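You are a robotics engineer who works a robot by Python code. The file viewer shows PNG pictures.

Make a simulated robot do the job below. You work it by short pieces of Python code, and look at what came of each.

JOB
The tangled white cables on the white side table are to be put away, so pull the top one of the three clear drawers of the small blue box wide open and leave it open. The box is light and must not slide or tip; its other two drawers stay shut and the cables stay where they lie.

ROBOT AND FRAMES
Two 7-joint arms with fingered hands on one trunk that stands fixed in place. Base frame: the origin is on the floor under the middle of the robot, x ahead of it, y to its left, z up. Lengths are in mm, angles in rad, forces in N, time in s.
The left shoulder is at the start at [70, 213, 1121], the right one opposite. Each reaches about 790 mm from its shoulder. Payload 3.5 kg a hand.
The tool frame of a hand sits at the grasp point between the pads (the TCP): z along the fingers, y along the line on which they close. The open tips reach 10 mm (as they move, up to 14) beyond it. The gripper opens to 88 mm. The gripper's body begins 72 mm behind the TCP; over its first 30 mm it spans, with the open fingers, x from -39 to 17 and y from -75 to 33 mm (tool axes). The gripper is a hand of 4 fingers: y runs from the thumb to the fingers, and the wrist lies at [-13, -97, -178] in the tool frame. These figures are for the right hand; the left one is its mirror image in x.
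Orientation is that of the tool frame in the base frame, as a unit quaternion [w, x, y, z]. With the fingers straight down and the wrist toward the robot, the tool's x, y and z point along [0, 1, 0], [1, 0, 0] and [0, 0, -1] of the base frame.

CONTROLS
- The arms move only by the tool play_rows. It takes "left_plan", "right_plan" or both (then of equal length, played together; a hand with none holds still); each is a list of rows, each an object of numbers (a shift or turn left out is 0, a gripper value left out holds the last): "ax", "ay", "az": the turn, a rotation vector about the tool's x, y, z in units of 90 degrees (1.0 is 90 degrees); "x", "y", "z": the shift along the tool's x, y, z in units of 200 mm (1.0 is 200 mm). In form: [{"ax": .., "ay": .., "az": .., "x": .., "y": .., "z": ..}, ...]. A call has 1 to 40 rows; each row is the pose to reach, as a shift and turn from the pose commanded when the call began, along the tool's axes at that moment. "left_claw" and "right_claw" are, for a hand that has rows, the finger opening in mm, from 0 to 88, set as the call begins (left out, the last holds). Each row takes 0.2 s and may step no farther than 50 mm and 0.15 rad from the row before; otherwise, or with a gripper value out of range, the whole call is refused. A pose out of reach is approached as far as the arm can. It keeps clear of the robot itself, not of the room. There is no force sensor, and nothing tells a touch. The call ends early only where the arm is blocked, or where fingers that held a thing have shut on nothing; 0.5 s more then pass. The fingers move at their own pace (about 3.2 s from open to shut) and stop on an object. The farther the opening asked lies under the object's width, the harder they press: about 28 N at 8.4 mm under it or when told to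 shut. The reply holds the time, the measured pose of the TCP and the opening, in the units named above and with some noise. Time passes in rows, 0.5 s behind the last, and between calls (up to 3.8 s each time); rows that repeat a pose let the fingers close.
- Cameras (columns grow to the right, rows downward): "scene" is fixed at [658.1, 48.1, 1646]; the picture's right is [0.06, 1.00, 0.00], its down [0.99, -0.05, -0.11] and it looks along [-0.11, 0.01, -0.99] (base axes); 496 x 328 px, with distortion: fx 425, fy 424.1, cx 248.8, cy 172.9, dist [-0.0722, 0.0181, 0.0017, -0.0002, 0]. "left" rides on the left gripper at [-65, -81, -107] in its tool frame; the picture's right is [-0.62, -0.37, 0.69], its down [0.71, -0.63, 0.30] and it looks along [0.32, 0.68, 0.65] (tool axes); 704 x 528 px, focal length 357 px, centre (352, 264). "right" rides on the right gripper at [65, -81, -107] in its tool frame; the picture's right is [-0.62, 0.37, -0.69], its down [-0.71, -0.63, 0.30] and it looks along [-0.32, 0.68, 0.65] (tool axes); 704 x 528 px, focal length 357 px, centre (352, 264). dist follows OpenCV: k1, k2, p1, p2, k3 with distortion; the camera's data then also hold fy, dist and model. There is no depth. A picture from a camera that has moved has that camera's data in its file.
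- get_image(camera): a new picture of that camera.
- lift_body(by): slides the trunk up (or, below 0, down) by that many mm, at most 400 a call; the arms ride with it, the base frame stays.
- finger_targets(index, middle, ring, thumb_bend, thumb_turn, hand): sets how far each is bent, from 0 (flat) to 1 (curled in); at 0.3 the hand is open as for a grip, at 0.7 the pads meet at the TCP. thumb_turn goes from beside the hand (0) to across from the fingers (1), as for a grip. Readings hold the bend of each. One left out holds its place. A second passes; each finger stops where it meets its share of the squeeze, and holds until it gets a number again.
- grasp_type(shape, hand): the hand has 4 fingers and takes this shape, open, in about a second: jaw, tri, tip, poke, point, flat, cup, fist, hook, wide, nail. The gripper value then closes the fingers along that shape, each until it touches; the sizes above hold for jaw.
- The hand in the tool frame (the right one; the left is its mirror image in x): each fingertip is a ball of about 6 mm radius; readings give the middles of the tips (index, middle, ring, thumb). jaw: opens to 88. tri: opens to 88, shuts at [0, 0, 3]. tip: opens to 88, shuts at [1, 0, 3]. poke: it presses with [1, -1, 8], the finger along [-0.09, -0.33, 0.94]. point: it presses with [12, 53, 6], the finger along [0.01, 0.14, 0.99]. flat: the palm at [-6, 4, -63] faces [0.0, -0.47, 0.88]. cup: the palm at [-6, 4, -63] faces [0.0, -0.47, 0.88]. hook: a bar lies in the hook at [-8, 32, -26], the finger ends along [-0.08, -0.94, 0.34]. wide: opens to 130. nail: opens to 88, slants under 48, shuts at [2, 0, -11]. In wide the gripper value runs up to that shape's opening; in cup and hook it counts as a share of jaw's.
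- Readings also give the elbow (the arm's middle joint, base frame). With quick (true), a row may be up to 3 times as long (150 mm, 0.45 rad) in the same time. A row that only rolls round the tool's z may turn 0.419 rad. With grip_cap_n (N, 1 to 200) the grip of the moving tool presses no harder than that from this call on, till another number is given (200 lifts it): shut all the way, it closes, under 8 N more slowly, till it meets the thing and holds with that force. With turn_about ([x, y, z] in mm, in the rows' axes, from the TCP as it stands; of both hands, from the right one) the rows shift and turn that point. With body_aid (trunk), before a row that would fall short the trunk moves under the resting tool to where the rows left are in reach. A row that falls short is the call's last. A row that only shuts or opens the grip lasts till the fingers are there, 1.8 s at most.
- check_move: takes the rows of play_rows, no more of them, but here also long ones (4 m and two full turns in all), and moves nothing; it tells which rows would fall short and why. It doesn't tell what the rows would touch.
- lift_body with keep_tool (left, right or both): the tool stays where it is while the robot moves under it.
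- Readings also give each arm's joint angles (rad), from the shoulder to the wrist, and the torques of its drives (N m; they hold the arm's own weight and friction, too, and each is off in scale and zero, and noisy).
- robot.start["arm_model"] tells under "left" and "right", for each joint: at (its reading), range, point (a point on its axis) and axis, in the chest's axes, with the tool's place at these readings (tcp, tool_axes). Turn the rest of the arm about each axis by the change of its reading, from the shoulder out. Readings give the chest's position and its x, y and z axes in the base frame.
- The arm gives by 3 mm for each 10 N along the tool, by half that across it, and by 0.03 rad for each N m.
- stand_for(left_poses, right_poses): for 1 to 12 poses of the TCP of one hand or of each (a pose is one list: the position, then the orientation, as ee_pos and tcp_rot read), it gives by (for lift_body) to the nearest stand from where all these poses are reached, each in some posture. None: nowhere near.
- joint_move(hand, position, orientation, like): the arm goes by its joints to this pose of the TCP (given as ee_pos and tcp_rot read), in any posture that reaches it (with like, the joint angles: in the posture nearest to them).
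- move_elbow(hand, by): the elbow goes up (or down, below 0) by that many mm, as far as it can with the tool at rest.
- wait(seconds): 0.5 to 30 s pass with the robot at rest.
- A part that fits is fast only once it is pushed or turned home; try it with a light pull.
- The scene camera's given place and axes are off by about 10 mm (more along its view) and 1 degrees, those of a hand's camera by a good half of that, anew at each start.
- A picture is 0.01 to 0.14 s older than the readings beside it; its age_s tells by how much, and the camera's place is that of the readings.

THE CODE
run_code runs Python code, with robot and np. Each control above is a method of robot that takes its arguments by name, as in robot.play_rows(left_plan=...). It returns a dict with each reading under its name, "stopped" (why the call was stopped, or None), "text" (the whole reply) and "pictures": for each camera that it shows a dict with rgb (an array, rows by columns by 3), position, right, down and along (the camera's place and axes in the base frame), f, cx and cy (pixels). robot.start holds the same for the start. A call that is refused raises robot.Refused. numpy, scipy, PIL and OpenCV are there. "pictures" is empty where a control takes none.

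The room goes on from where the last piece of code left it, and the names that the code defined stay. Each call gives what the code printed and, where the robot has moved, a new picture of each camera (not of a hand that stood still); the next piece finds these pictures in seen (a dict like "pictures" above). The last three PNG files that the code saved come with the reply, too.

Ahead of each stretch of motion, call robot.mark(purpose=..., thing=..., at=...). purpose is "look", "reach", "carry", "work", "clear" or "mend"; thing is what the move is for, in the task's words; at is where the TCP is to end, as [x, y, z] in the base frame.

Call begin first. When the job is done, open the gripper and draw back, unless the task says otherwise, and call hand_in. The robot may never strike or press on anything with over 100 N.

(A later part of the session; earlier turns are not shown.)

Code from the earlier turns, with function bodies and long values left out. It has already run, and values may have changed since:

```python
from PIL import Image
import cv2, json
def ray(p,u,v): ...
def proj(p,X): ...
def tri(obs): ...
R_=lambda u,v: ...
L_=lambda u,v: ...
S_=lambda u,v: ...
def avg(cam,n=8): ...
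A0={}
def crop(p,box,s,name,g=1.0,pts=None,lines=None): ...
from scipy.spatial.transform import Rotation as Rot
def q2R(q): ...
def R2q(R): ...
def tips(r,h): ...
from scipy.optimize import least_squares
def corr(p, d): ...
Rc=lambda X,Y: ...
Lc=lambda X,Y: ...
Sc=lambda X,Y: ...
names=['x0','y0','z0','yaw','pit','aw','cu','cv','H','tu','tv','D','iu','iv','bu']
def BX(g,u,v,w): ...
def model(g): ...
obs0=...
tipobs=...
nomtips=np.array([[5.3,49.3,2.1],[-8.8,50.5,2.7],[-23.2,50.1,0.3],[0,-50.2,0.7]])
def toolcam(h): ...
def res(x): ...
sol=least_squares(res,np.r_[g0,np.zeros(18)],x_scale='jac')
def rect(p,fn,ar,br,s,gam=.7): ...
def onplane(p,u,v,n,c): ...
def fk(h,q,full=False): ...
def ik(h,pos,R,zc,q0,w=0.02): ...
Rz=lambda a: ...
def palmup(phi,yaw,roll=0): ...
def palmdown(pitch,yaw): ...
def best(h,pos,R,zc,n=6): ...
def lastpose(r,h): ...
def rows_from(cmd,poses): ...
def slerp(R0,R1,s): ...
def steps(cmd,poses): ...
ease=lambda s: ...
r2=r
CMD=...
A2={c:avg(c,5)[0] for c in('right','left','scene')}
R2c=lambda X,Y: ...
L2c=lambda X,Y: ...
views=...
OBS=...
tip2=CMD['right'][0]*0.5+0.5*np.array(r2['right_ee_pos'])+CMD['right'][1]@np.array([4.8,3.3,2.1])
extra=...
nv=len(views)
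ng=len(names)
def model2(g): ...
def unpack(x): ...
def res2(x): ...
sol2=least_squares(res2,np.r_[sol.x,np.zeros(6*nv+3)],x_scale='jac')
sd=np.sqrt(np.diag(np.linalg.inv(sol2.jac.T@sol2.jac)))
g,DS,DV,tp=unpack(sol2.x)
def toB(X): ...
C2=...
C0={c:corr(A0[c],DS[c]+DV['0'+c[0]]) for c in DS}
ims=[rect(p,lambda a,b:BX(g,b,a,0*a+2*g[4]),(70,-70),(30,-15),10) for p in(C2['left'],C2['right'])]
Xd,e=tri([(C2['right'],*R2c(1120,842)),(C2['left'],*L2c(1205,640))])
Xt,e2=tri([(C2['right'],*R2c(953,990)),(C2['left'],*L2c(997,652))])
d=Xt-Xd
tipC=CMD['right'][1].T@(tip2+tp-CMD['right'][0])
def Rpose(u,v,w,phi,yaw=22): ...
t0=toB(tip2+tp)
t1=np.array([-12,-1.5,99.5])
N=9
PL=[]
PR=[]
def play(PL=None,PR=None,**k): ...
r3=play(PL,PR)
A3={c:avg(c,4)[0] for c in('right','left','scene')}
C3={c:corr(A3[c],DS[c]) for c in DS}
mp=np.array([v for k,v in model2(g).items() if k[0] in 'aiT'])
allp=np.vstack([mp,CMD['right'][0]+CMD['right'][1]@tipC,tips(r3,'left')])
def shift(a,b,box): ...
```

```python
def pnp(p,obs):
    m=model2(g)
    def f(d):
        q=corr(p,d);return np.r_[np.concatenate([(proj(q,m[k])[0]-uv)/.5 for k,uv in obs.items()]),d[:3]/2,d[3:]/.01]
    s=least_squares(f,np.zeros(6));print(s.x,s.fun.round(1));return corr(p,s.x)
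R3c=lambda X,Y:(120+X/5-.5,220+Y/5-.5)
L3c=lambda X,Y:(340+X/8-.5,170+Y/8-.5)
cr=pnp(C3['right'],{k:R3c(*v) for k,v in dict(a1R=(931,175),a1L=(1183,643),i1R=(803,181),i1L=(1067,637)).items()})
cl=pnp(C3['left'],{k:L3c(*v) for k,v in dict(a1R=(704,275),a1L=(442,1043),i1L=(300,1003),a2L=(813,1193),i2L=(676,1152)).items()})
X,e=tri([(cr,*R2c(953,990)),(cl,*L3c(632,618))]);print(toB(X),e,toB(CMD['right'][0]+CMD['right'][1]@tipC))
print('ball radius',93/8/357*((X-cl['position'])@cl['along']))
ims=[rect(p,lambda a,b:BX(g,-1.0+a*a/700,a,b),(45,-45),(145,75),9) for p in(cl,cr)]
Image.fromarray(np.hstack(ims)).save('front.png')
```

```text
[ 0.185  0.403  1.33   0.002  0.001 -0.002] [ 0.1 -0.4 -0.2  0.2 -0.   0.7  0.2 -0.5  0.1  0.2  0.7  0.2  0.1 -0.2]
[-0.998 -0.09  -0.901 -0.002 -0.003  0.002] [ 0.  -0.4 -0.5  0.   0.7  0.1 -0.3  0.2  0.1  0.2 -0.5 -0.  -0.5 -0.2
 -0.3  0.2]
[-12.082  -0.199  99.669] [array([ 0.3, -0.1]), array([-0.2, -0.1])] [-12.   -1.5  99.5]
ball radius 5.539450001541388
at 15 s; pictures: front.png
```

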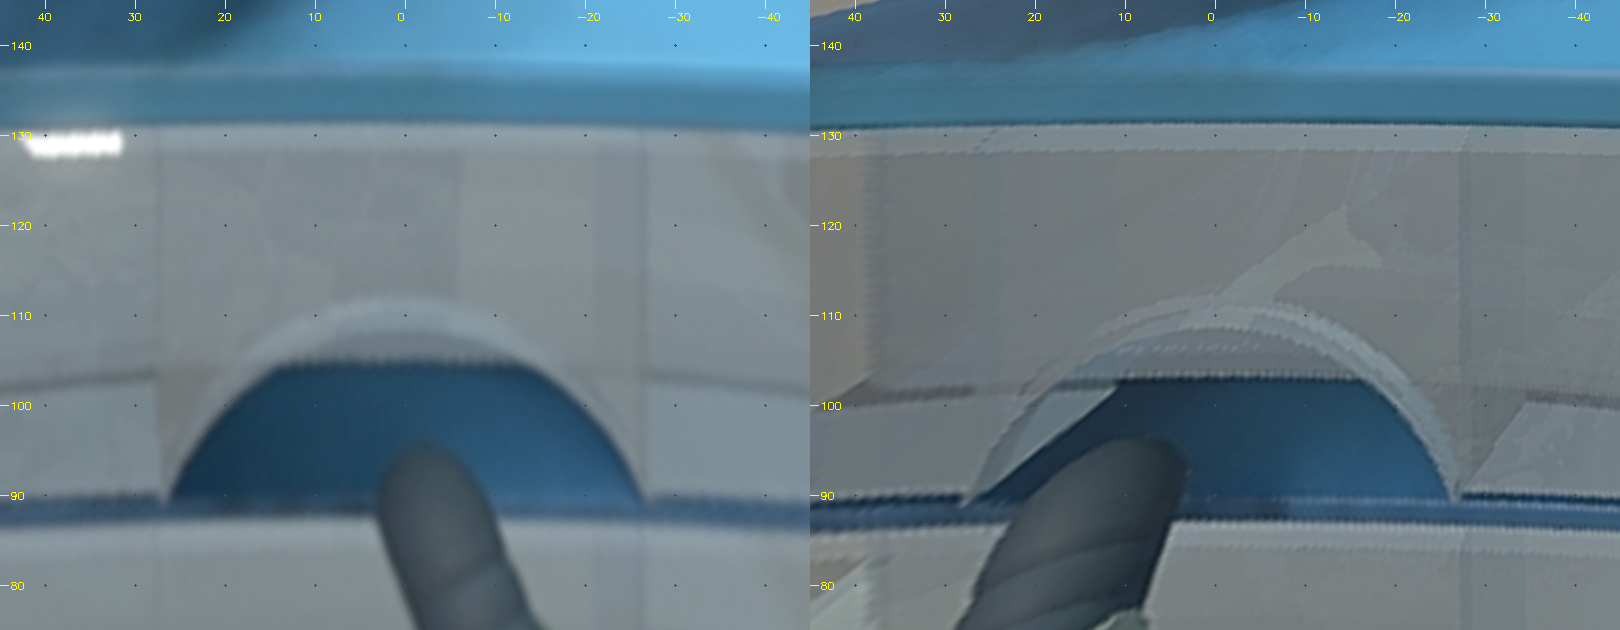

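```python
way=[(-10,-1.3,99.6,90),(-6,-.8,99.9,90),(-1.5,-.3,100.3,90),(2,0.2,101,89.5),(4.5,.5,102.2,89),(5.6,.6,104,88),(5.8,.6,106,87),(5.8,.6,107.5,86.3),(5.8,.6,108,86)]
PR=[Rpose(*w) for w in way]
PL=[(CMD['left'][0]+min(1,(i+1)/4)*np.array([-1.3,0.75,-3]),CMD['left'][1]) for i in range(len(way))]
robot.mark(purpose='reach',thing='finger recess of the top drawer',at=[float(v) for v in PR[-1][0].round()])
r4=play(PL,PR)
A4={c:avg(c,3)[0] for c in('right','left','scene')}
C4={c:corr(A4[c],DS[c]) for c in DS}
allp=np.vstack([mp,CMD['right'][0]+CMD['right'][1]@tipC])
crop(C4['right'],(240,200,480,420),5,'r.png',.6,pts=allp)
crop(C4['left'],(340,170,520,330),7,'l.png',.7,pts=allp)
print('box corner px shift',shift(A0['scene'],A4['scene'],(236,252,262,285)))
```

```text
clock: 17.7
left_ee_pos: [714.1, 141.0, 859.7]
left_tcp_rot: [0.008, 0.865, 0.501, 0.005]
left_grip_width: 0.0
left_shape: flat
left_bend: [0.0, 0.0, 0.0, 0.7, 0.0]
left_fingertips: [[-9.9, 80.9, -20.9], [8.7, 90.1, -16.8], [26.8, 81.4, -19.8], [-33.8, 46.7, -38.2]]
left_joint angles: [1.901, 0.201, 0.646, 0.831, 0.319, -0.52, -0.918]
left_joint torques: [14.79, 0.63, 2.38, -1.93, 0.15, -0.58, -0.05]
left_elbow: [353.9, 254.6, 1124.7]
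right_ee_pos: [736.5, 100.6, 847.3]
right_tcp_rot: [0.605, -0.566, 0.383, -0.408]
right_grip_width: 107.2
right_shape: fingers
right_bend: [0.71, 1.0, 1.0, 0.1, 0.0]
right_fingertips: [[4.7, 4.8, 2.8], [-9.0, -6.1, -48.3], [-21.7, -8.0, -51.4], [91.1, -35.5, -73.9]]
right_joint angles: [1.539, -0.147, 1.215, 0.757, 0.454, 0.311, 2.086]
right_joint torques: [24.49, 0.14, 4.79, -1.71, -1.38, 0.6, -0.06]
right_elbow: [359.9, -146.3, 1031.9]
left joints allow a turn about the tool's z of: [0.349, -1.047]
right joints allow a turn about the tool's z of: [1.396, -0.524]
trunk travel left (down, up): [-614.0, 226.0]
chest position: [2.6, 1.0, 1050.8]
chest axes: [[1.0, -0.0001, -0.0036], [0.0001, 1.0, -0.0005], [0.0036, 0.0005, 1.0]]
left dev [ 1.2 -1.5  1.6] [-0.009 -0.017  0.003]
right dev [-1.1 -0.2 -1.3] [-0.     0.005 -0.001]
box corner px shift (0.957, array([-0.216,  1.154], dtype=float32))
at 18 s; pictures: scene, right, r.png, l.png
```

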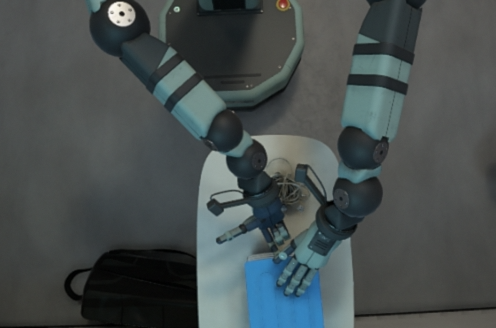

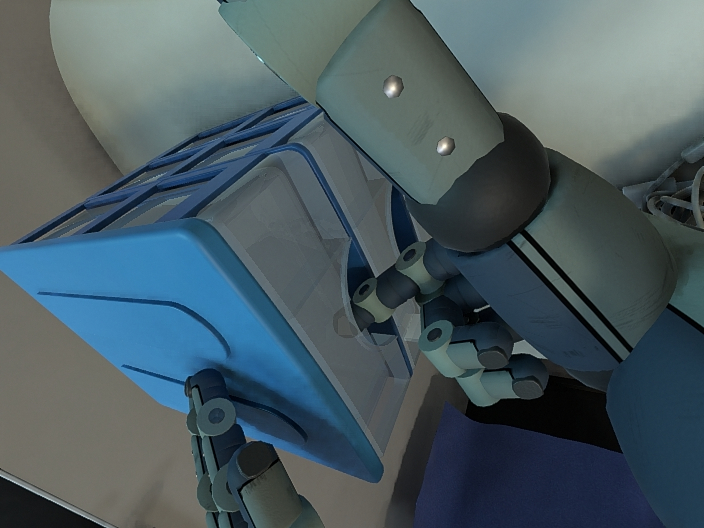

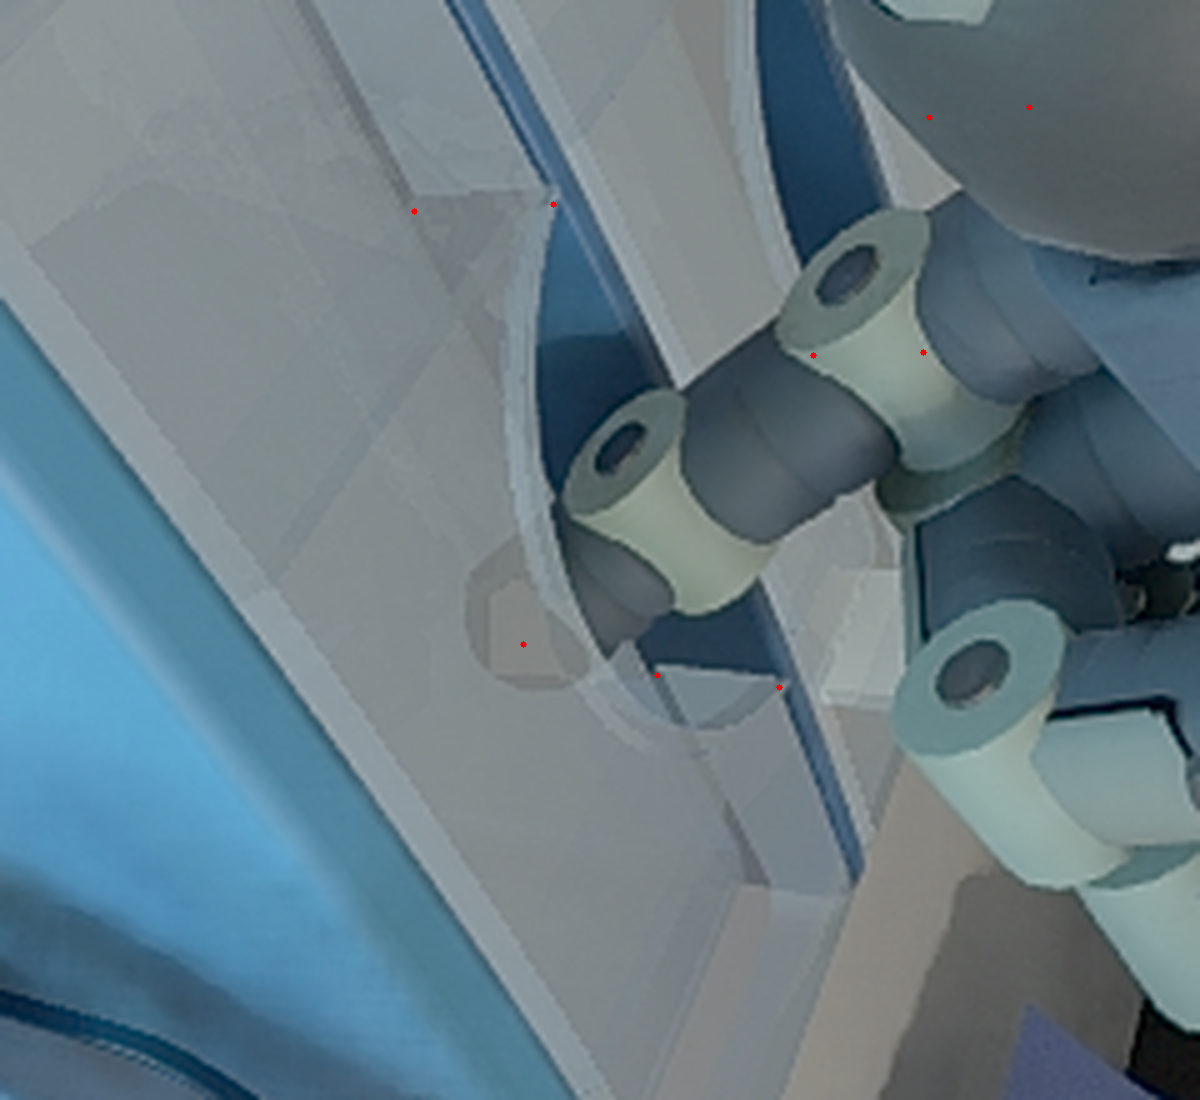

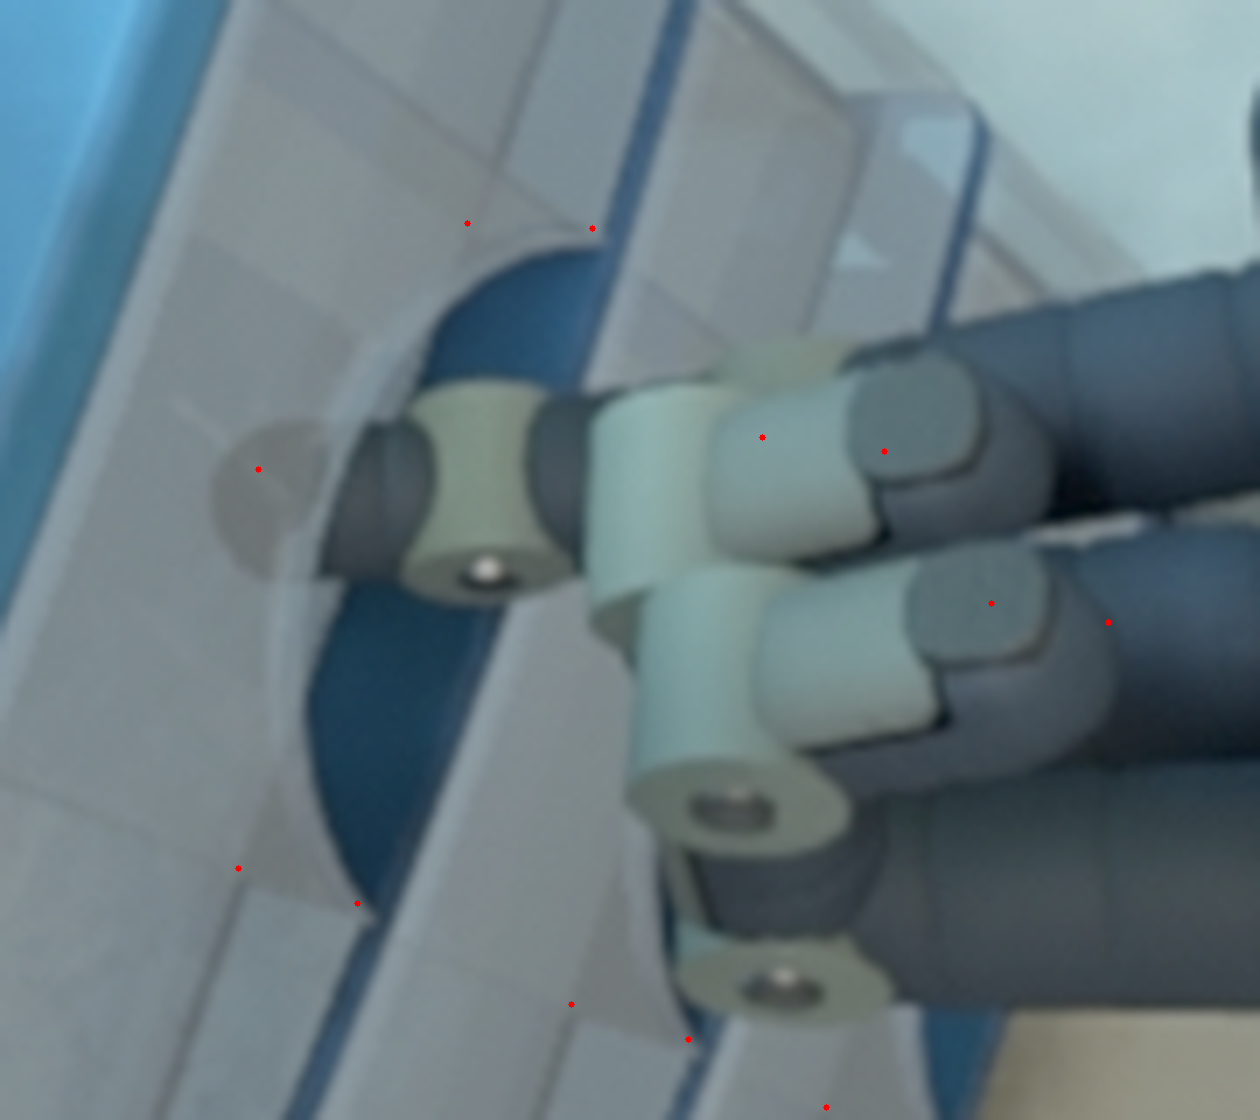

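```python
robot.mark(purpose='work',thing='top drawer of the blue box',at=[float(v) for v in Rpose(5.8-120,.6,108,86)[0].round()])
PR=[Rpose(5.8-d,.6,108,86) for d in(1,3,6,10,14,18,22,25)]
r5=play(None,PR)
A5={c:avg(c,2)[0] for c in('right','left','scene')}
print('box corner px shift',shift(A0['scene'],A5['scene'],(236,259,262,285)))
crop(A5['left'],(200,60,704,460),2,'l.png',.7)
```

```text
clock: 19.8
left_ee_pos: [714.5, 141.0, 860.2]
left_tcp_rot: [0.01, 0.865, 0.501, 0.005]
left_grip_width: 0.0
left_shape: flat
left_bend: [0.0, 0.0, 0.0, 0.7, 0.0]
left_fingertips: [[-9.9, 80.9, -20.9], [8.9, 89.7, -15.9], [26.8, 81.4, -19.8], [-33.8, 46.7, -38.2]]
left_joint angles: [1.904, 0.202, 0.648, 0.836, 0.318, -0.517, -0.92]
left_joint torques: [14.33, 0.42, 2.19, -1.74, 0.22, -0.47, -0.01]
left_elbow: [352.8, 256.3, 1125.4]
right_ee_pos: [712.5, 98.2, 848.0]
right_tcp_rot: [0.605, -0.567, 0.382, -0.407]
right_grip_width: 105.8
right_shape: fingers
right_bend: [0.71, 1.0, 1.0, 0.07, 0.0]
right_fingertips: [[5.9, 2.2, 1.7], [-9.0, -6.1, -48.3], [-21.7, -8.0, -51.4], [89.8, -37.1, -73.6]]
right_joint angles: [1.567, -0.065, 1.23, 0.972, 0.48, 0.429, 2.14]
right_joint torques: [24.17, 0.66, 6.1, -0.97, -1.43, 0.95, -0.07]
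right_elbow: [364.0, -166.8, 1041.8]
right joints allow a turn about the tool's z of: [1.92, -1.222]
trunk travel left (down, up): [-614.0, 226.0]
chest position: [3.0, 1.3, 1050.8]
chest axes: [[1.0, 0.0001, -0.0041], [-0.0001, 1.0, -0.0008], [0.0041, 0.0008, 1.0]]
left dev [ 1.6 -1.5  2.1] [-0.012 -0.019  0.003]
right dev [-0.1 -1.4 -0.6] [-0.001  0.005  0.002]
box corner px shift (0.975, array([ 0.041, -1.735], dtype=float32))
at 20 s; pictures: scene, right, l.png
```

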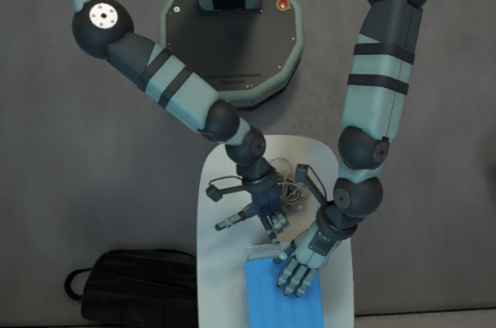

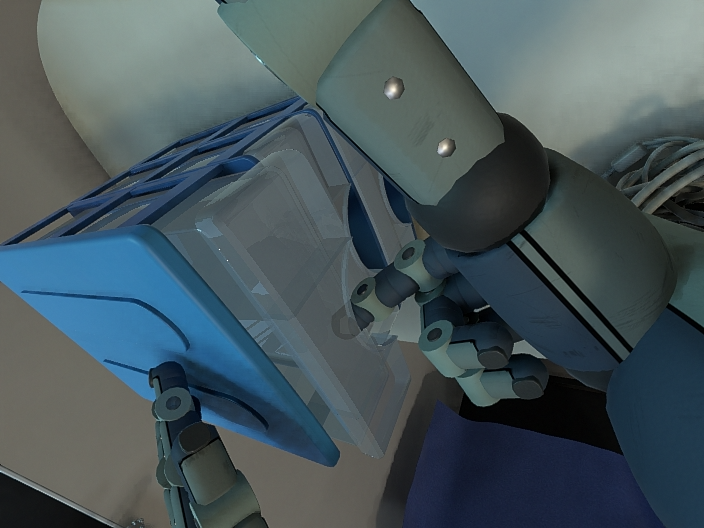

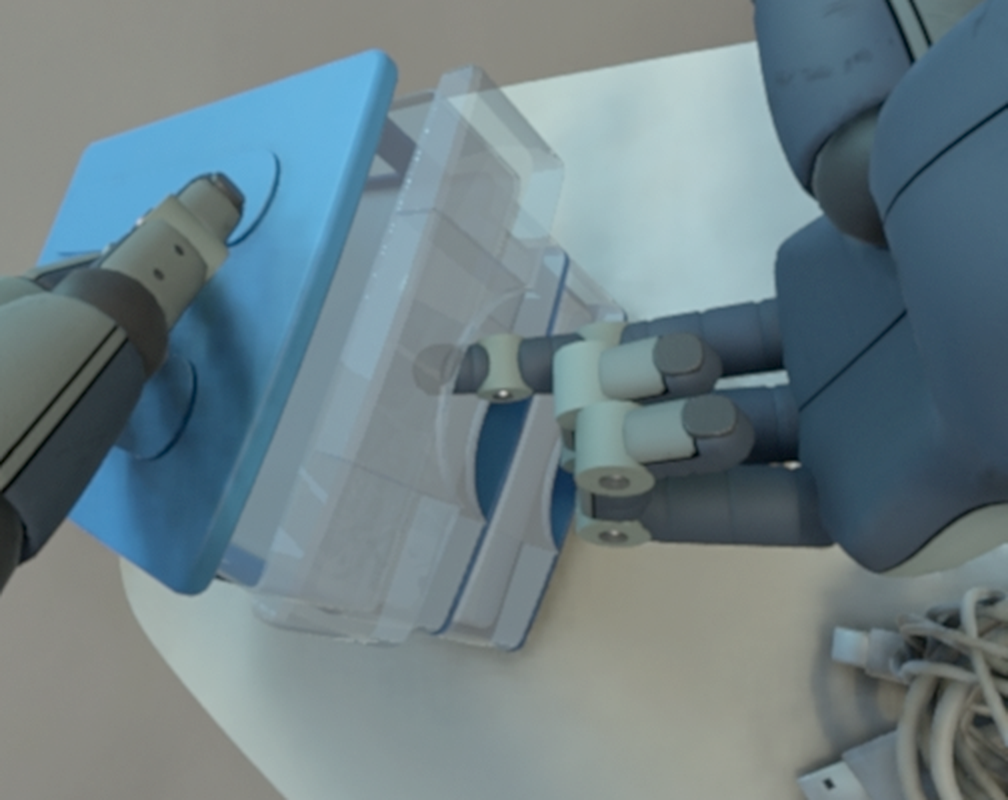

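```python
def lidmeas(p):
    q=corr(p,DS['scene']+DV['0s'])
    a=q['rgb'].astype(np.float32);bl=a[...,2]-a[...,0]
    def samp(u,v):
        uv=proj(q,BX(g,u,v,0*u+137.5).T).astype(np.float32)
        return cv2.remap(bl,uv[None,:,0],uv[None,:,1],cv2.INTER_LINEAR)[0]
    def cross(t,s):
        lo,hi=s[:15].mean(),s[-15:].mean();i=np.argmax(s>(lo+hi)/2);return t[i]
    t=np.arange(-14,14,.1);out={}
    for v in(-55,-42,-30,45,55):
        out[f'front@{v}']=round(float(np.mean([cross(t,samp(t,0*t+v+k)) for k in(-3,-1,1,3)])),1)
    for u in(20,60,105):
        out[f'right@{u}']=round(float(np.mean([cross(t,samp(0*t+u+k,t-65)) for k in(-6,-3,0,3,6)])),1)
    for u in(85,115):
        out[f'left@{u}']=round(float(-np.mean([cross(t,samp(0*t+u+k,65-t)) for k in(-6,-3,0,3,6)])),1)
    return out
for A in(A0,A2,A3,A4,A5): print(lidmeas(A['scene']))
ims=[rect(corr(A['scene'],DS['scene']),lambda a,b:BX(g,b,a,0*a+137),(85,-85),(130,-60),3,1) for A in(A0,A4,A5)]
Image.fromarray(np.hstack(ims)).save('top.png')
Image.fromarray(((A4['left']['rgb'].astype(float)+A5['left']['rgb'])/2).astype(np.uint8)).resize((1408,1056),Image.LANCZOS).save('l.png')
crop(A5['right'],(130,90,450,480),4,'r.png',.6)
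```

```text
{'front@-55': 0.3, 'front@-42': -0.4, 'front@-30': -1.0, 'front@45': 0.6, 'front@55': 1.7, 'right@20': -0.7, 'right@60': -1.5, 'right@105': -1.6, 'left@85': -1.5, 'left@115': -1.4}
{'front@-55': 0.8, 'front@-42': -0.1, 'front@-30': -0.7, 'front@45': -7.9, 'front@55': -3.5, 'right@20': -0.8, 'right@60': -1.5, 'right@105': -1.6, 'left@85': -1.5, 'left@115': -1.4}
{'front@-55': 0.8, 'front@-42': -0.1, 'front@-30': -0.7, 'front@45': -10.5, 'front@55': -6.3, 'right@20': -0.8, 'right@60': -1.5, 'right@105': -1.7, 'left@85': -1.4, 'left@115': -1.4}
{'front@-55': 0.8, 'front@-42': -0.1, 'front@-30': -0.6, 'front@45': -11.1, 'front@55': -7.2, 'right@20': -0.7, 'right@60': -1.4, 'right@105': -1.6, 'left@85': -1.0, 'left@115': -1.3}
{'front@-55': -0.5, 'front@-42': -1.2, 'front@-30': -1.8, 'front@45': -11.2, 'front@55': -6.4, 'right@20': -0.9, 'right@60': -1.5, 'right@105': -1.7, 'left@85': -1.3, 'left@115': -1.4}
at 20 s; pictures: top.png, l.png, r.png
```

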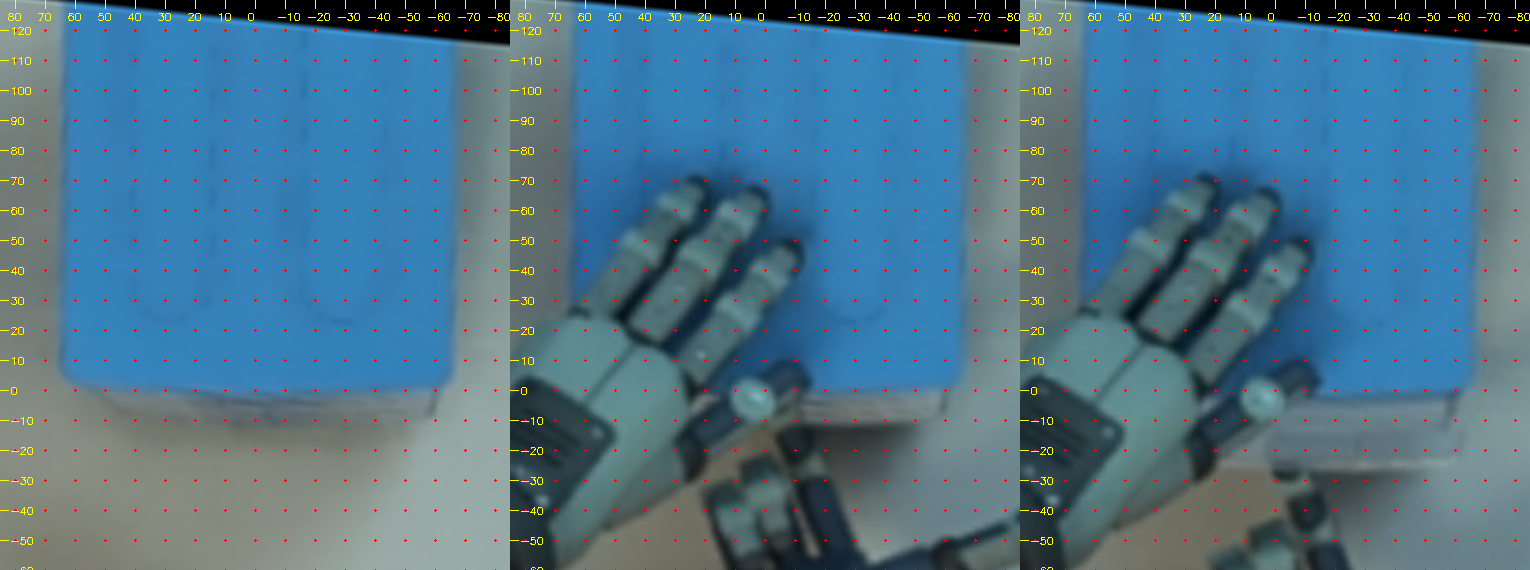

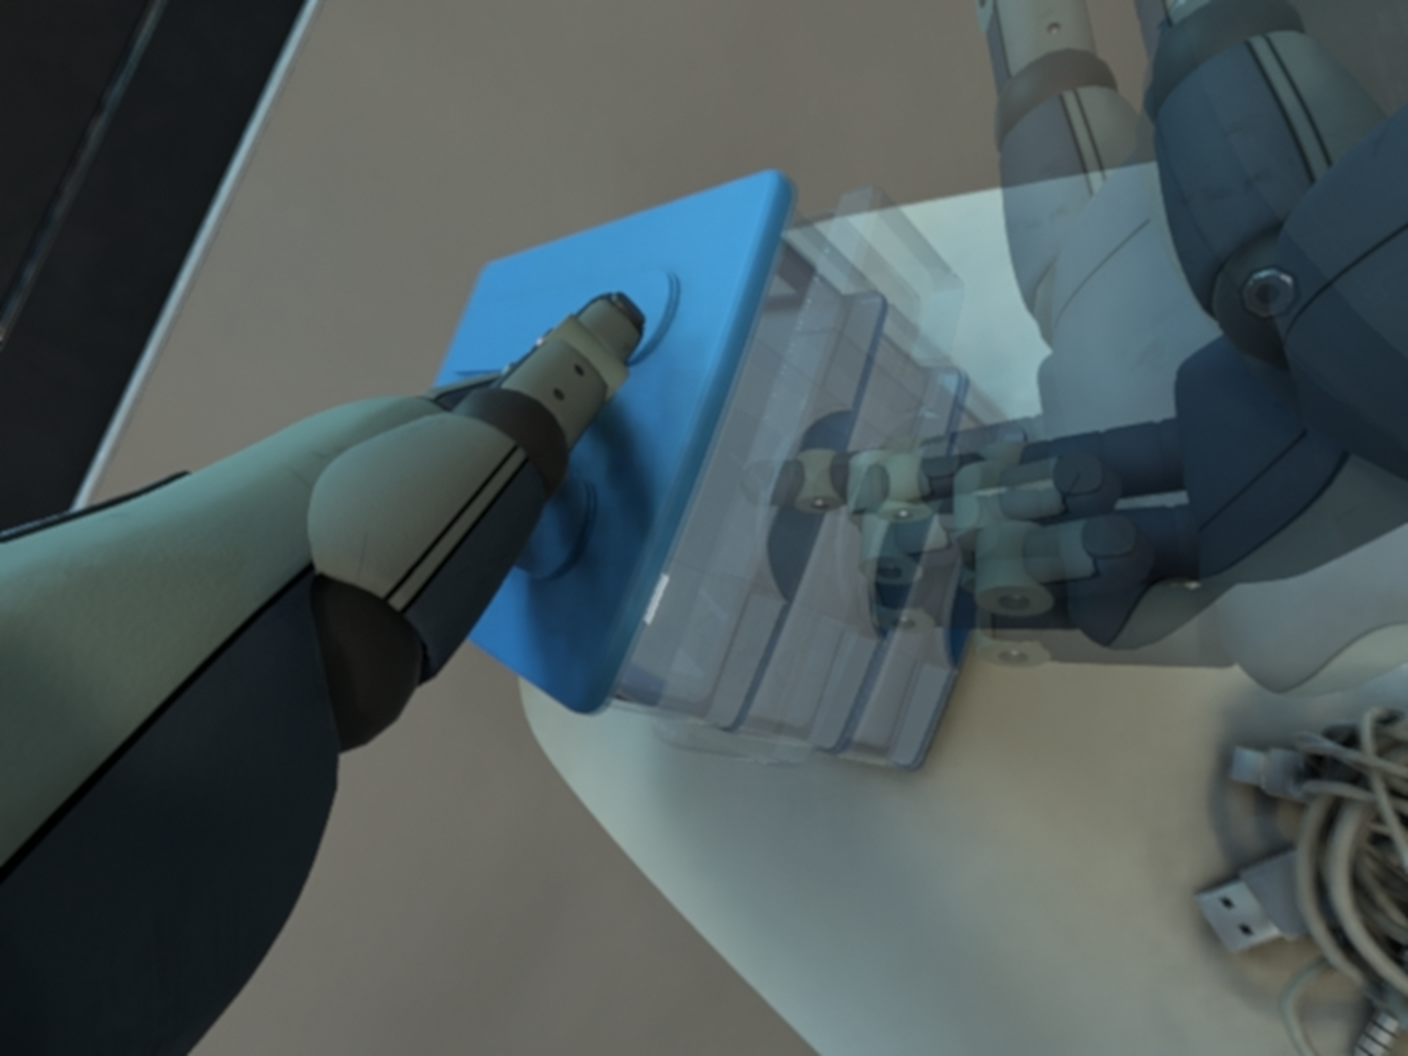

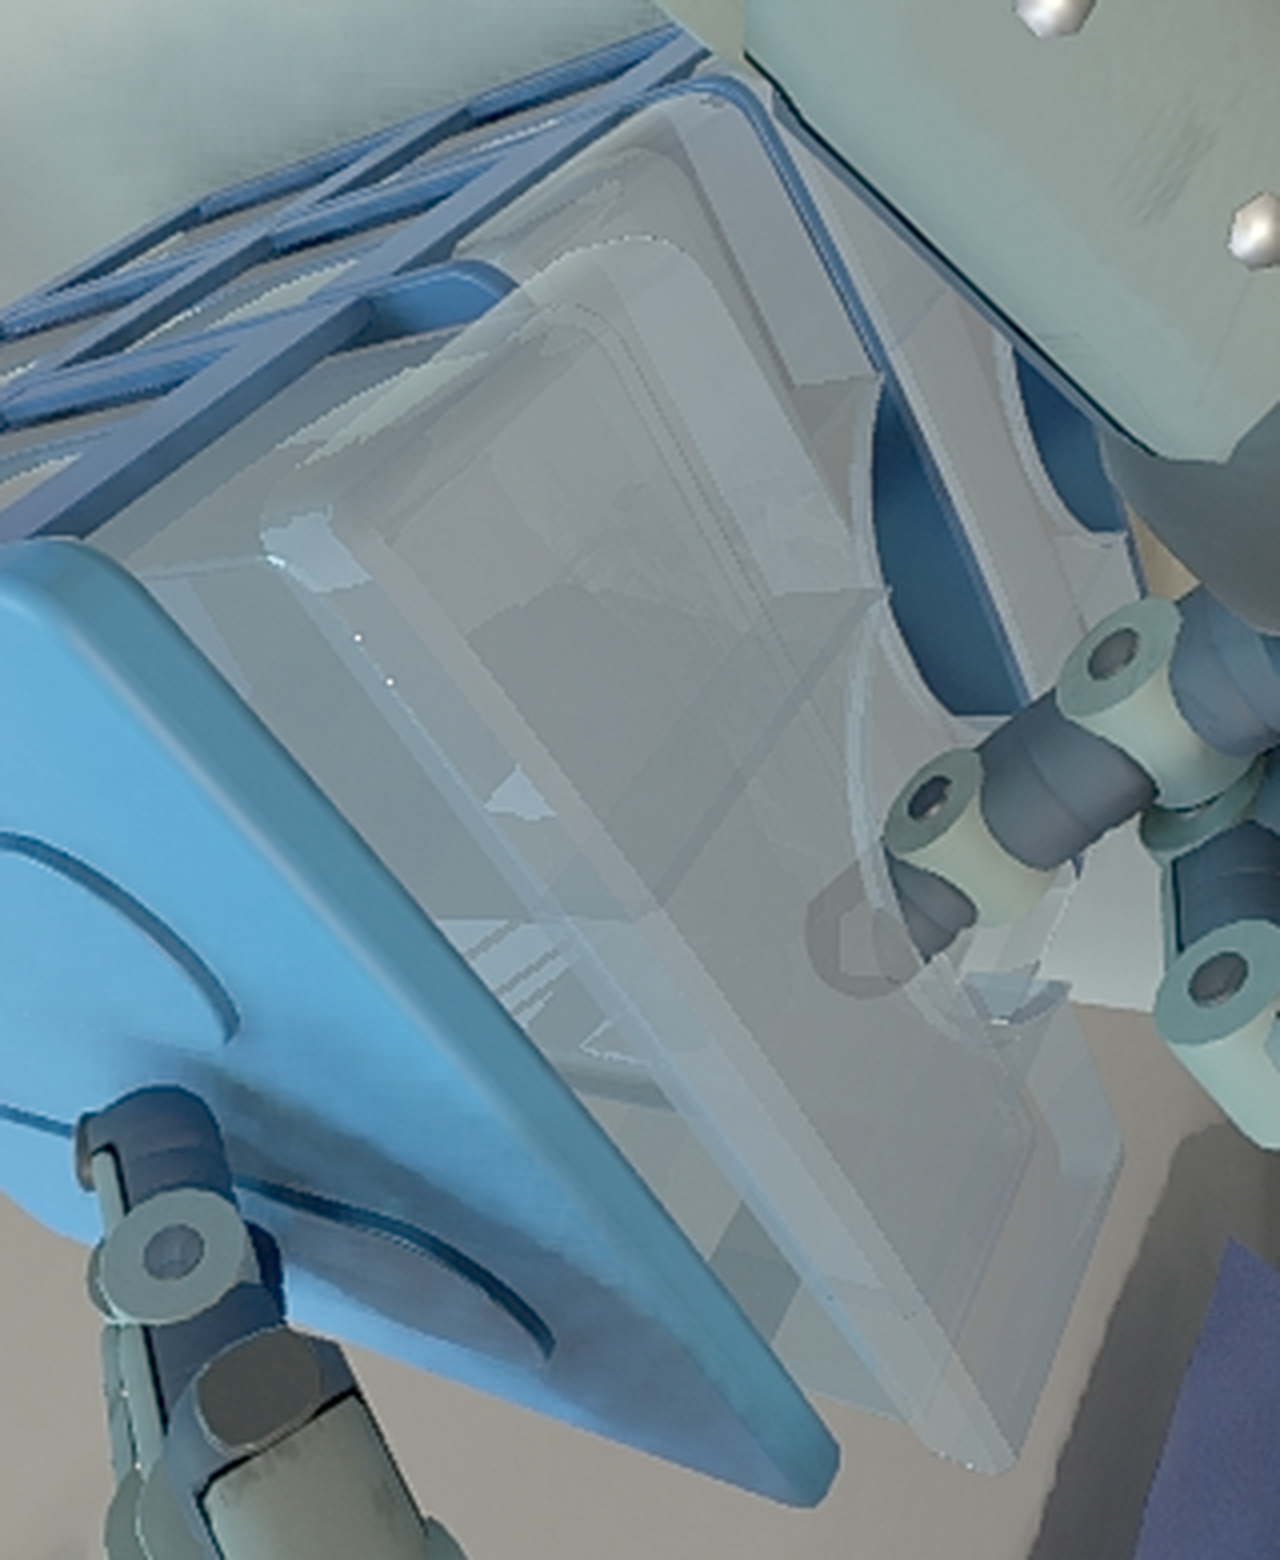

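```python
N=14
PR=[Rpose(5.8-25-70*ease(i/N),.6,108-0.5*ease(i/N),86) for i in range(1,N+1)]
r6=play(None,PR)
A6={c:avg(c,2)[0] for c in('right','left','scene')}
print(lidmeas(A6['scene']))
crop(A6['left'],(0,0,704,528),2,'l.png',.7)
ims=[rect(corr(A['scene'],DS['scene']),lambda a,b:BX(g,b,a,0*a+131),(95,-95),(130,-200),3,1) for A in(A0,A5,A6)]
Image.fromarray(np.hstack(ims)).save('top.png')
```

```text
clock: 23.1
left_ee_pos: [713.9, 141.2, 860.0]
left_tcp_rot: [0.008, 0.865, 0.501, 0.005]
left_grip_width: 0.0
left_shape: flat
left_bend: [0.0, 0.0, 0.0, 0.7, 0.0]
left_fingertips: [[-9.9, 80.9, -20.9], [8.7, 89.3, -17.4], [26.8, 81.4, -19.8], [-33.8, 46.7, -38.2]]
left_joint angles: [1.902, 0.202, 0.648, 0.834, 0.318, -0.518, -0.92]
left_joint torques: [14.74, 0.02, 2.14, -2.55, 0.08, -0.42, -0.04]
left_elbow: [354.0, 254.6, 1121.4]
right_ee_pos: [642.6, 95.0, 848.8]
right_tcp_rot: [0.608, -0.565, 0.378, -0.41]
right_grip_width: 107.7
right_shape: fingers
right_bend: [0.7, 1.0, 1.0, 0.05, 0.0]
right_fingertips: [[5.3, 6.9, 3.1], [-8.0, -6.4, -48.6], [-21.7, -8.0, -51.4], [89.8, -37.1, -73.6]]
right_joint angles: [1.599, 0.07, 1.267, 1.401, 0.586, 0.702, 2.283]
right_joint torques: [19.71, 0.87, 6.54, -0.43, -0.66, 0.61, -0.02]
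right_elbow: [366.6, -207.4, 1050.2]
right joints allow a turn about the tool's z of: [2.793, -2.094]
trunk travel left (down, up): [-614.0, 226.0]
chest position: [2.4, 1.1, 1050.9]
chest axes: [[1.0, 0.0, -0.0034], [0.0, 1.0, -0.0006], [0.0034, 0.0006, 1.0]]
left dev [ 1.  -1.3  1.9] [-0.009 -0.017  0.003]
right dev [-0.1 -1.1  0.7] [-0.001 -0.007  0.004]
{'front@-55': -0.8, 'front@-42': -1.5, 'front@-30': -2.0, 'front@45': -12.2, 'front@55': -7.4, 'right@20': -0.8, 'right@60': -1.3, 'right@105': -1.5, 'left@85': -1.0, 'left@115': -1.3}
at 23 s; pictures: scene, right, l.png, top.png
```

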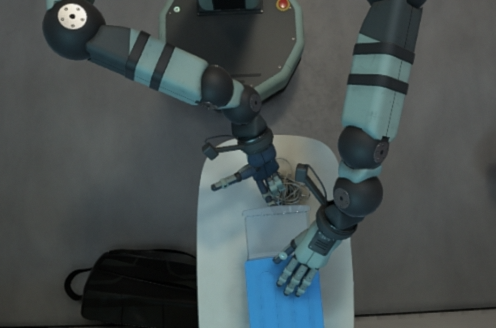

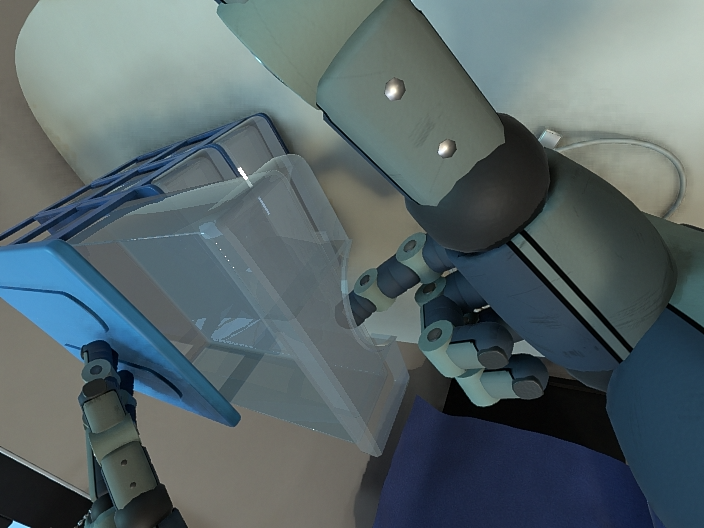

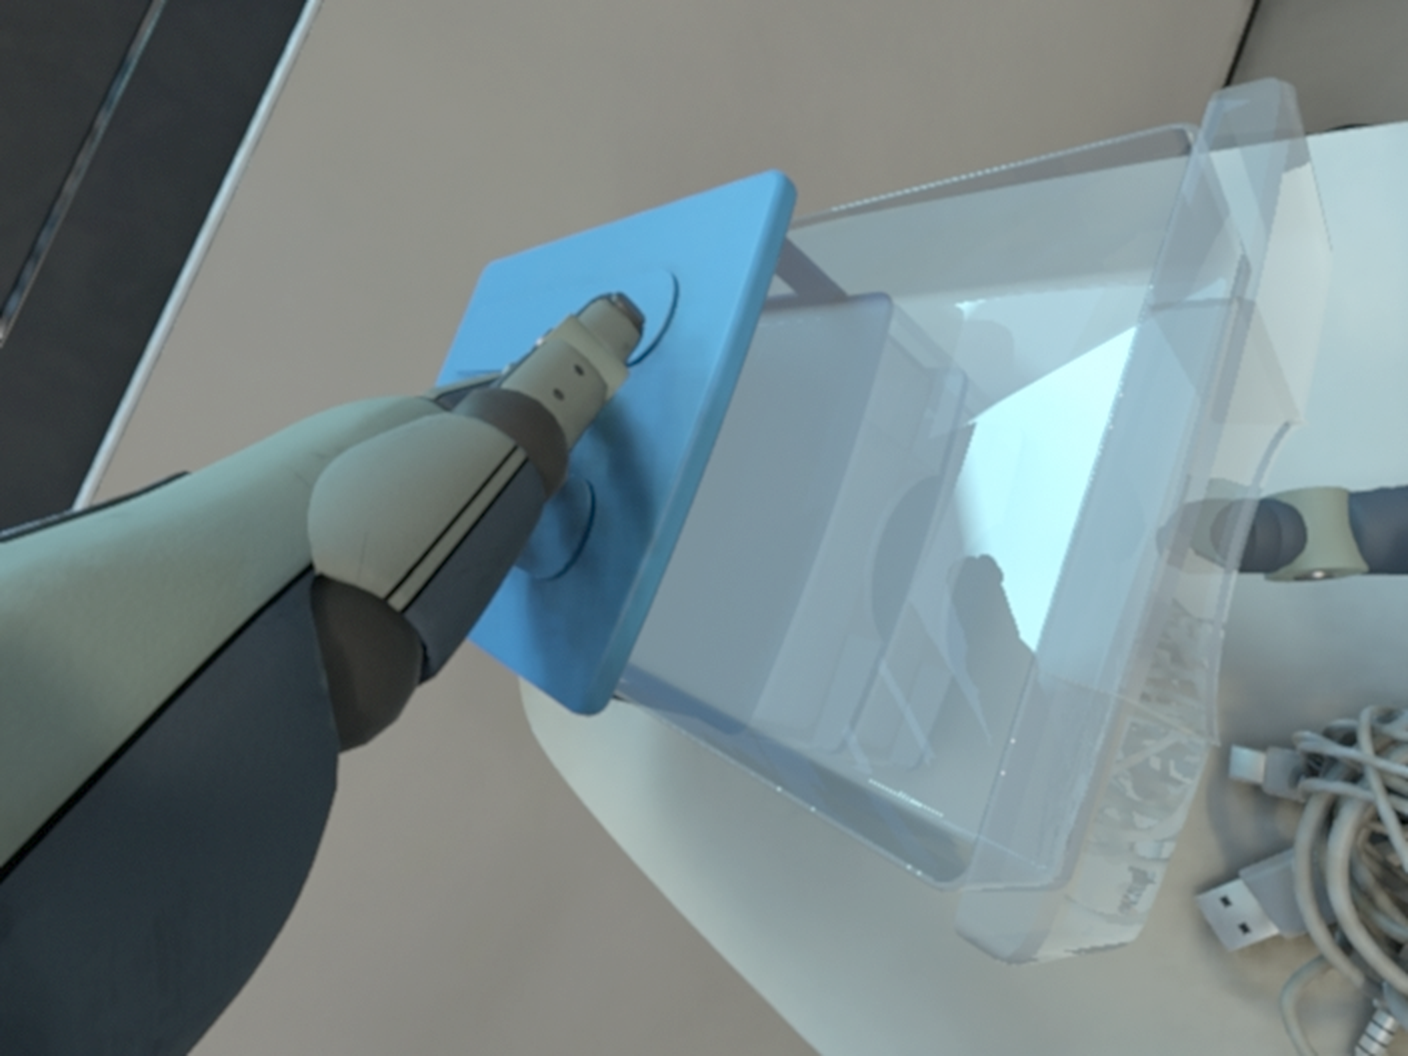

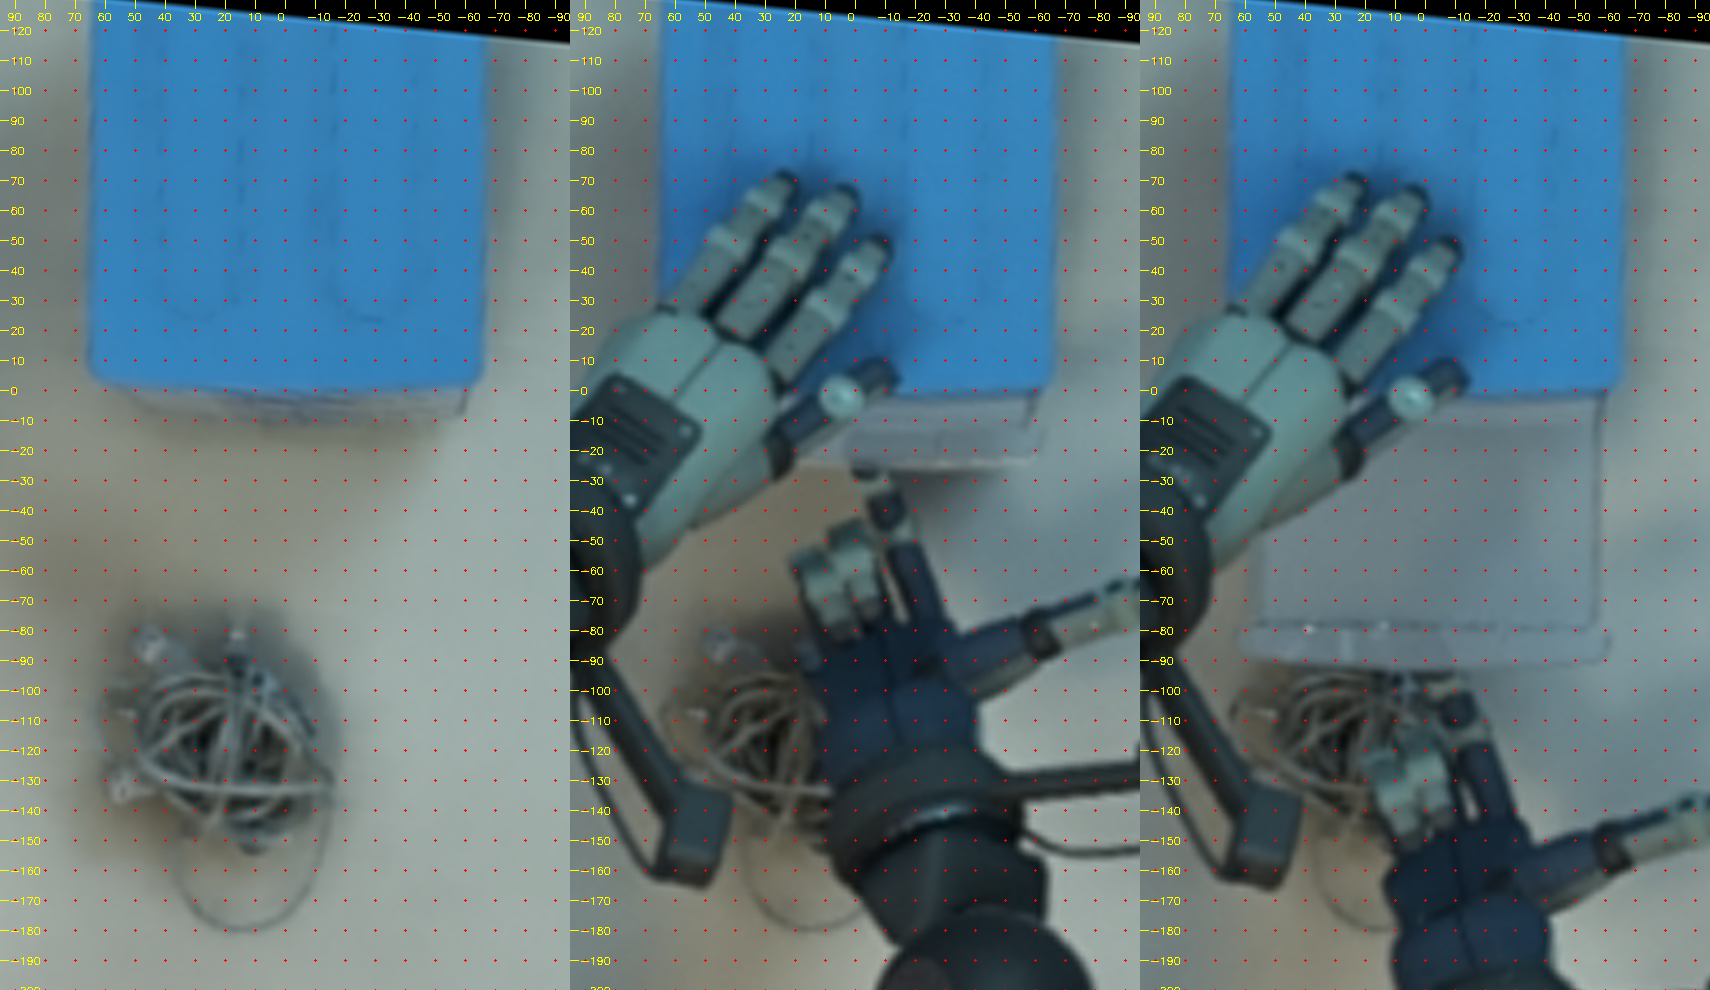

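```python
ims=[]
for A in(A4,A5,A6):
    crop(A['right'],(315,215,435,365),5,'t.png',.6);ims.append(np.array(Image.open('t.png')))
import os;os.remove('t.png')
Image.fromarray(np.hstack(ims)).save('r.png')
crop(A6['left'],(540,180,704,400),6,'l.png',.8)
crop(A6['right'],(0,100,420,470),3,'r2.png',.6)
```

```text
at 23 s; pictures: r.png, l.png, r2.png
```

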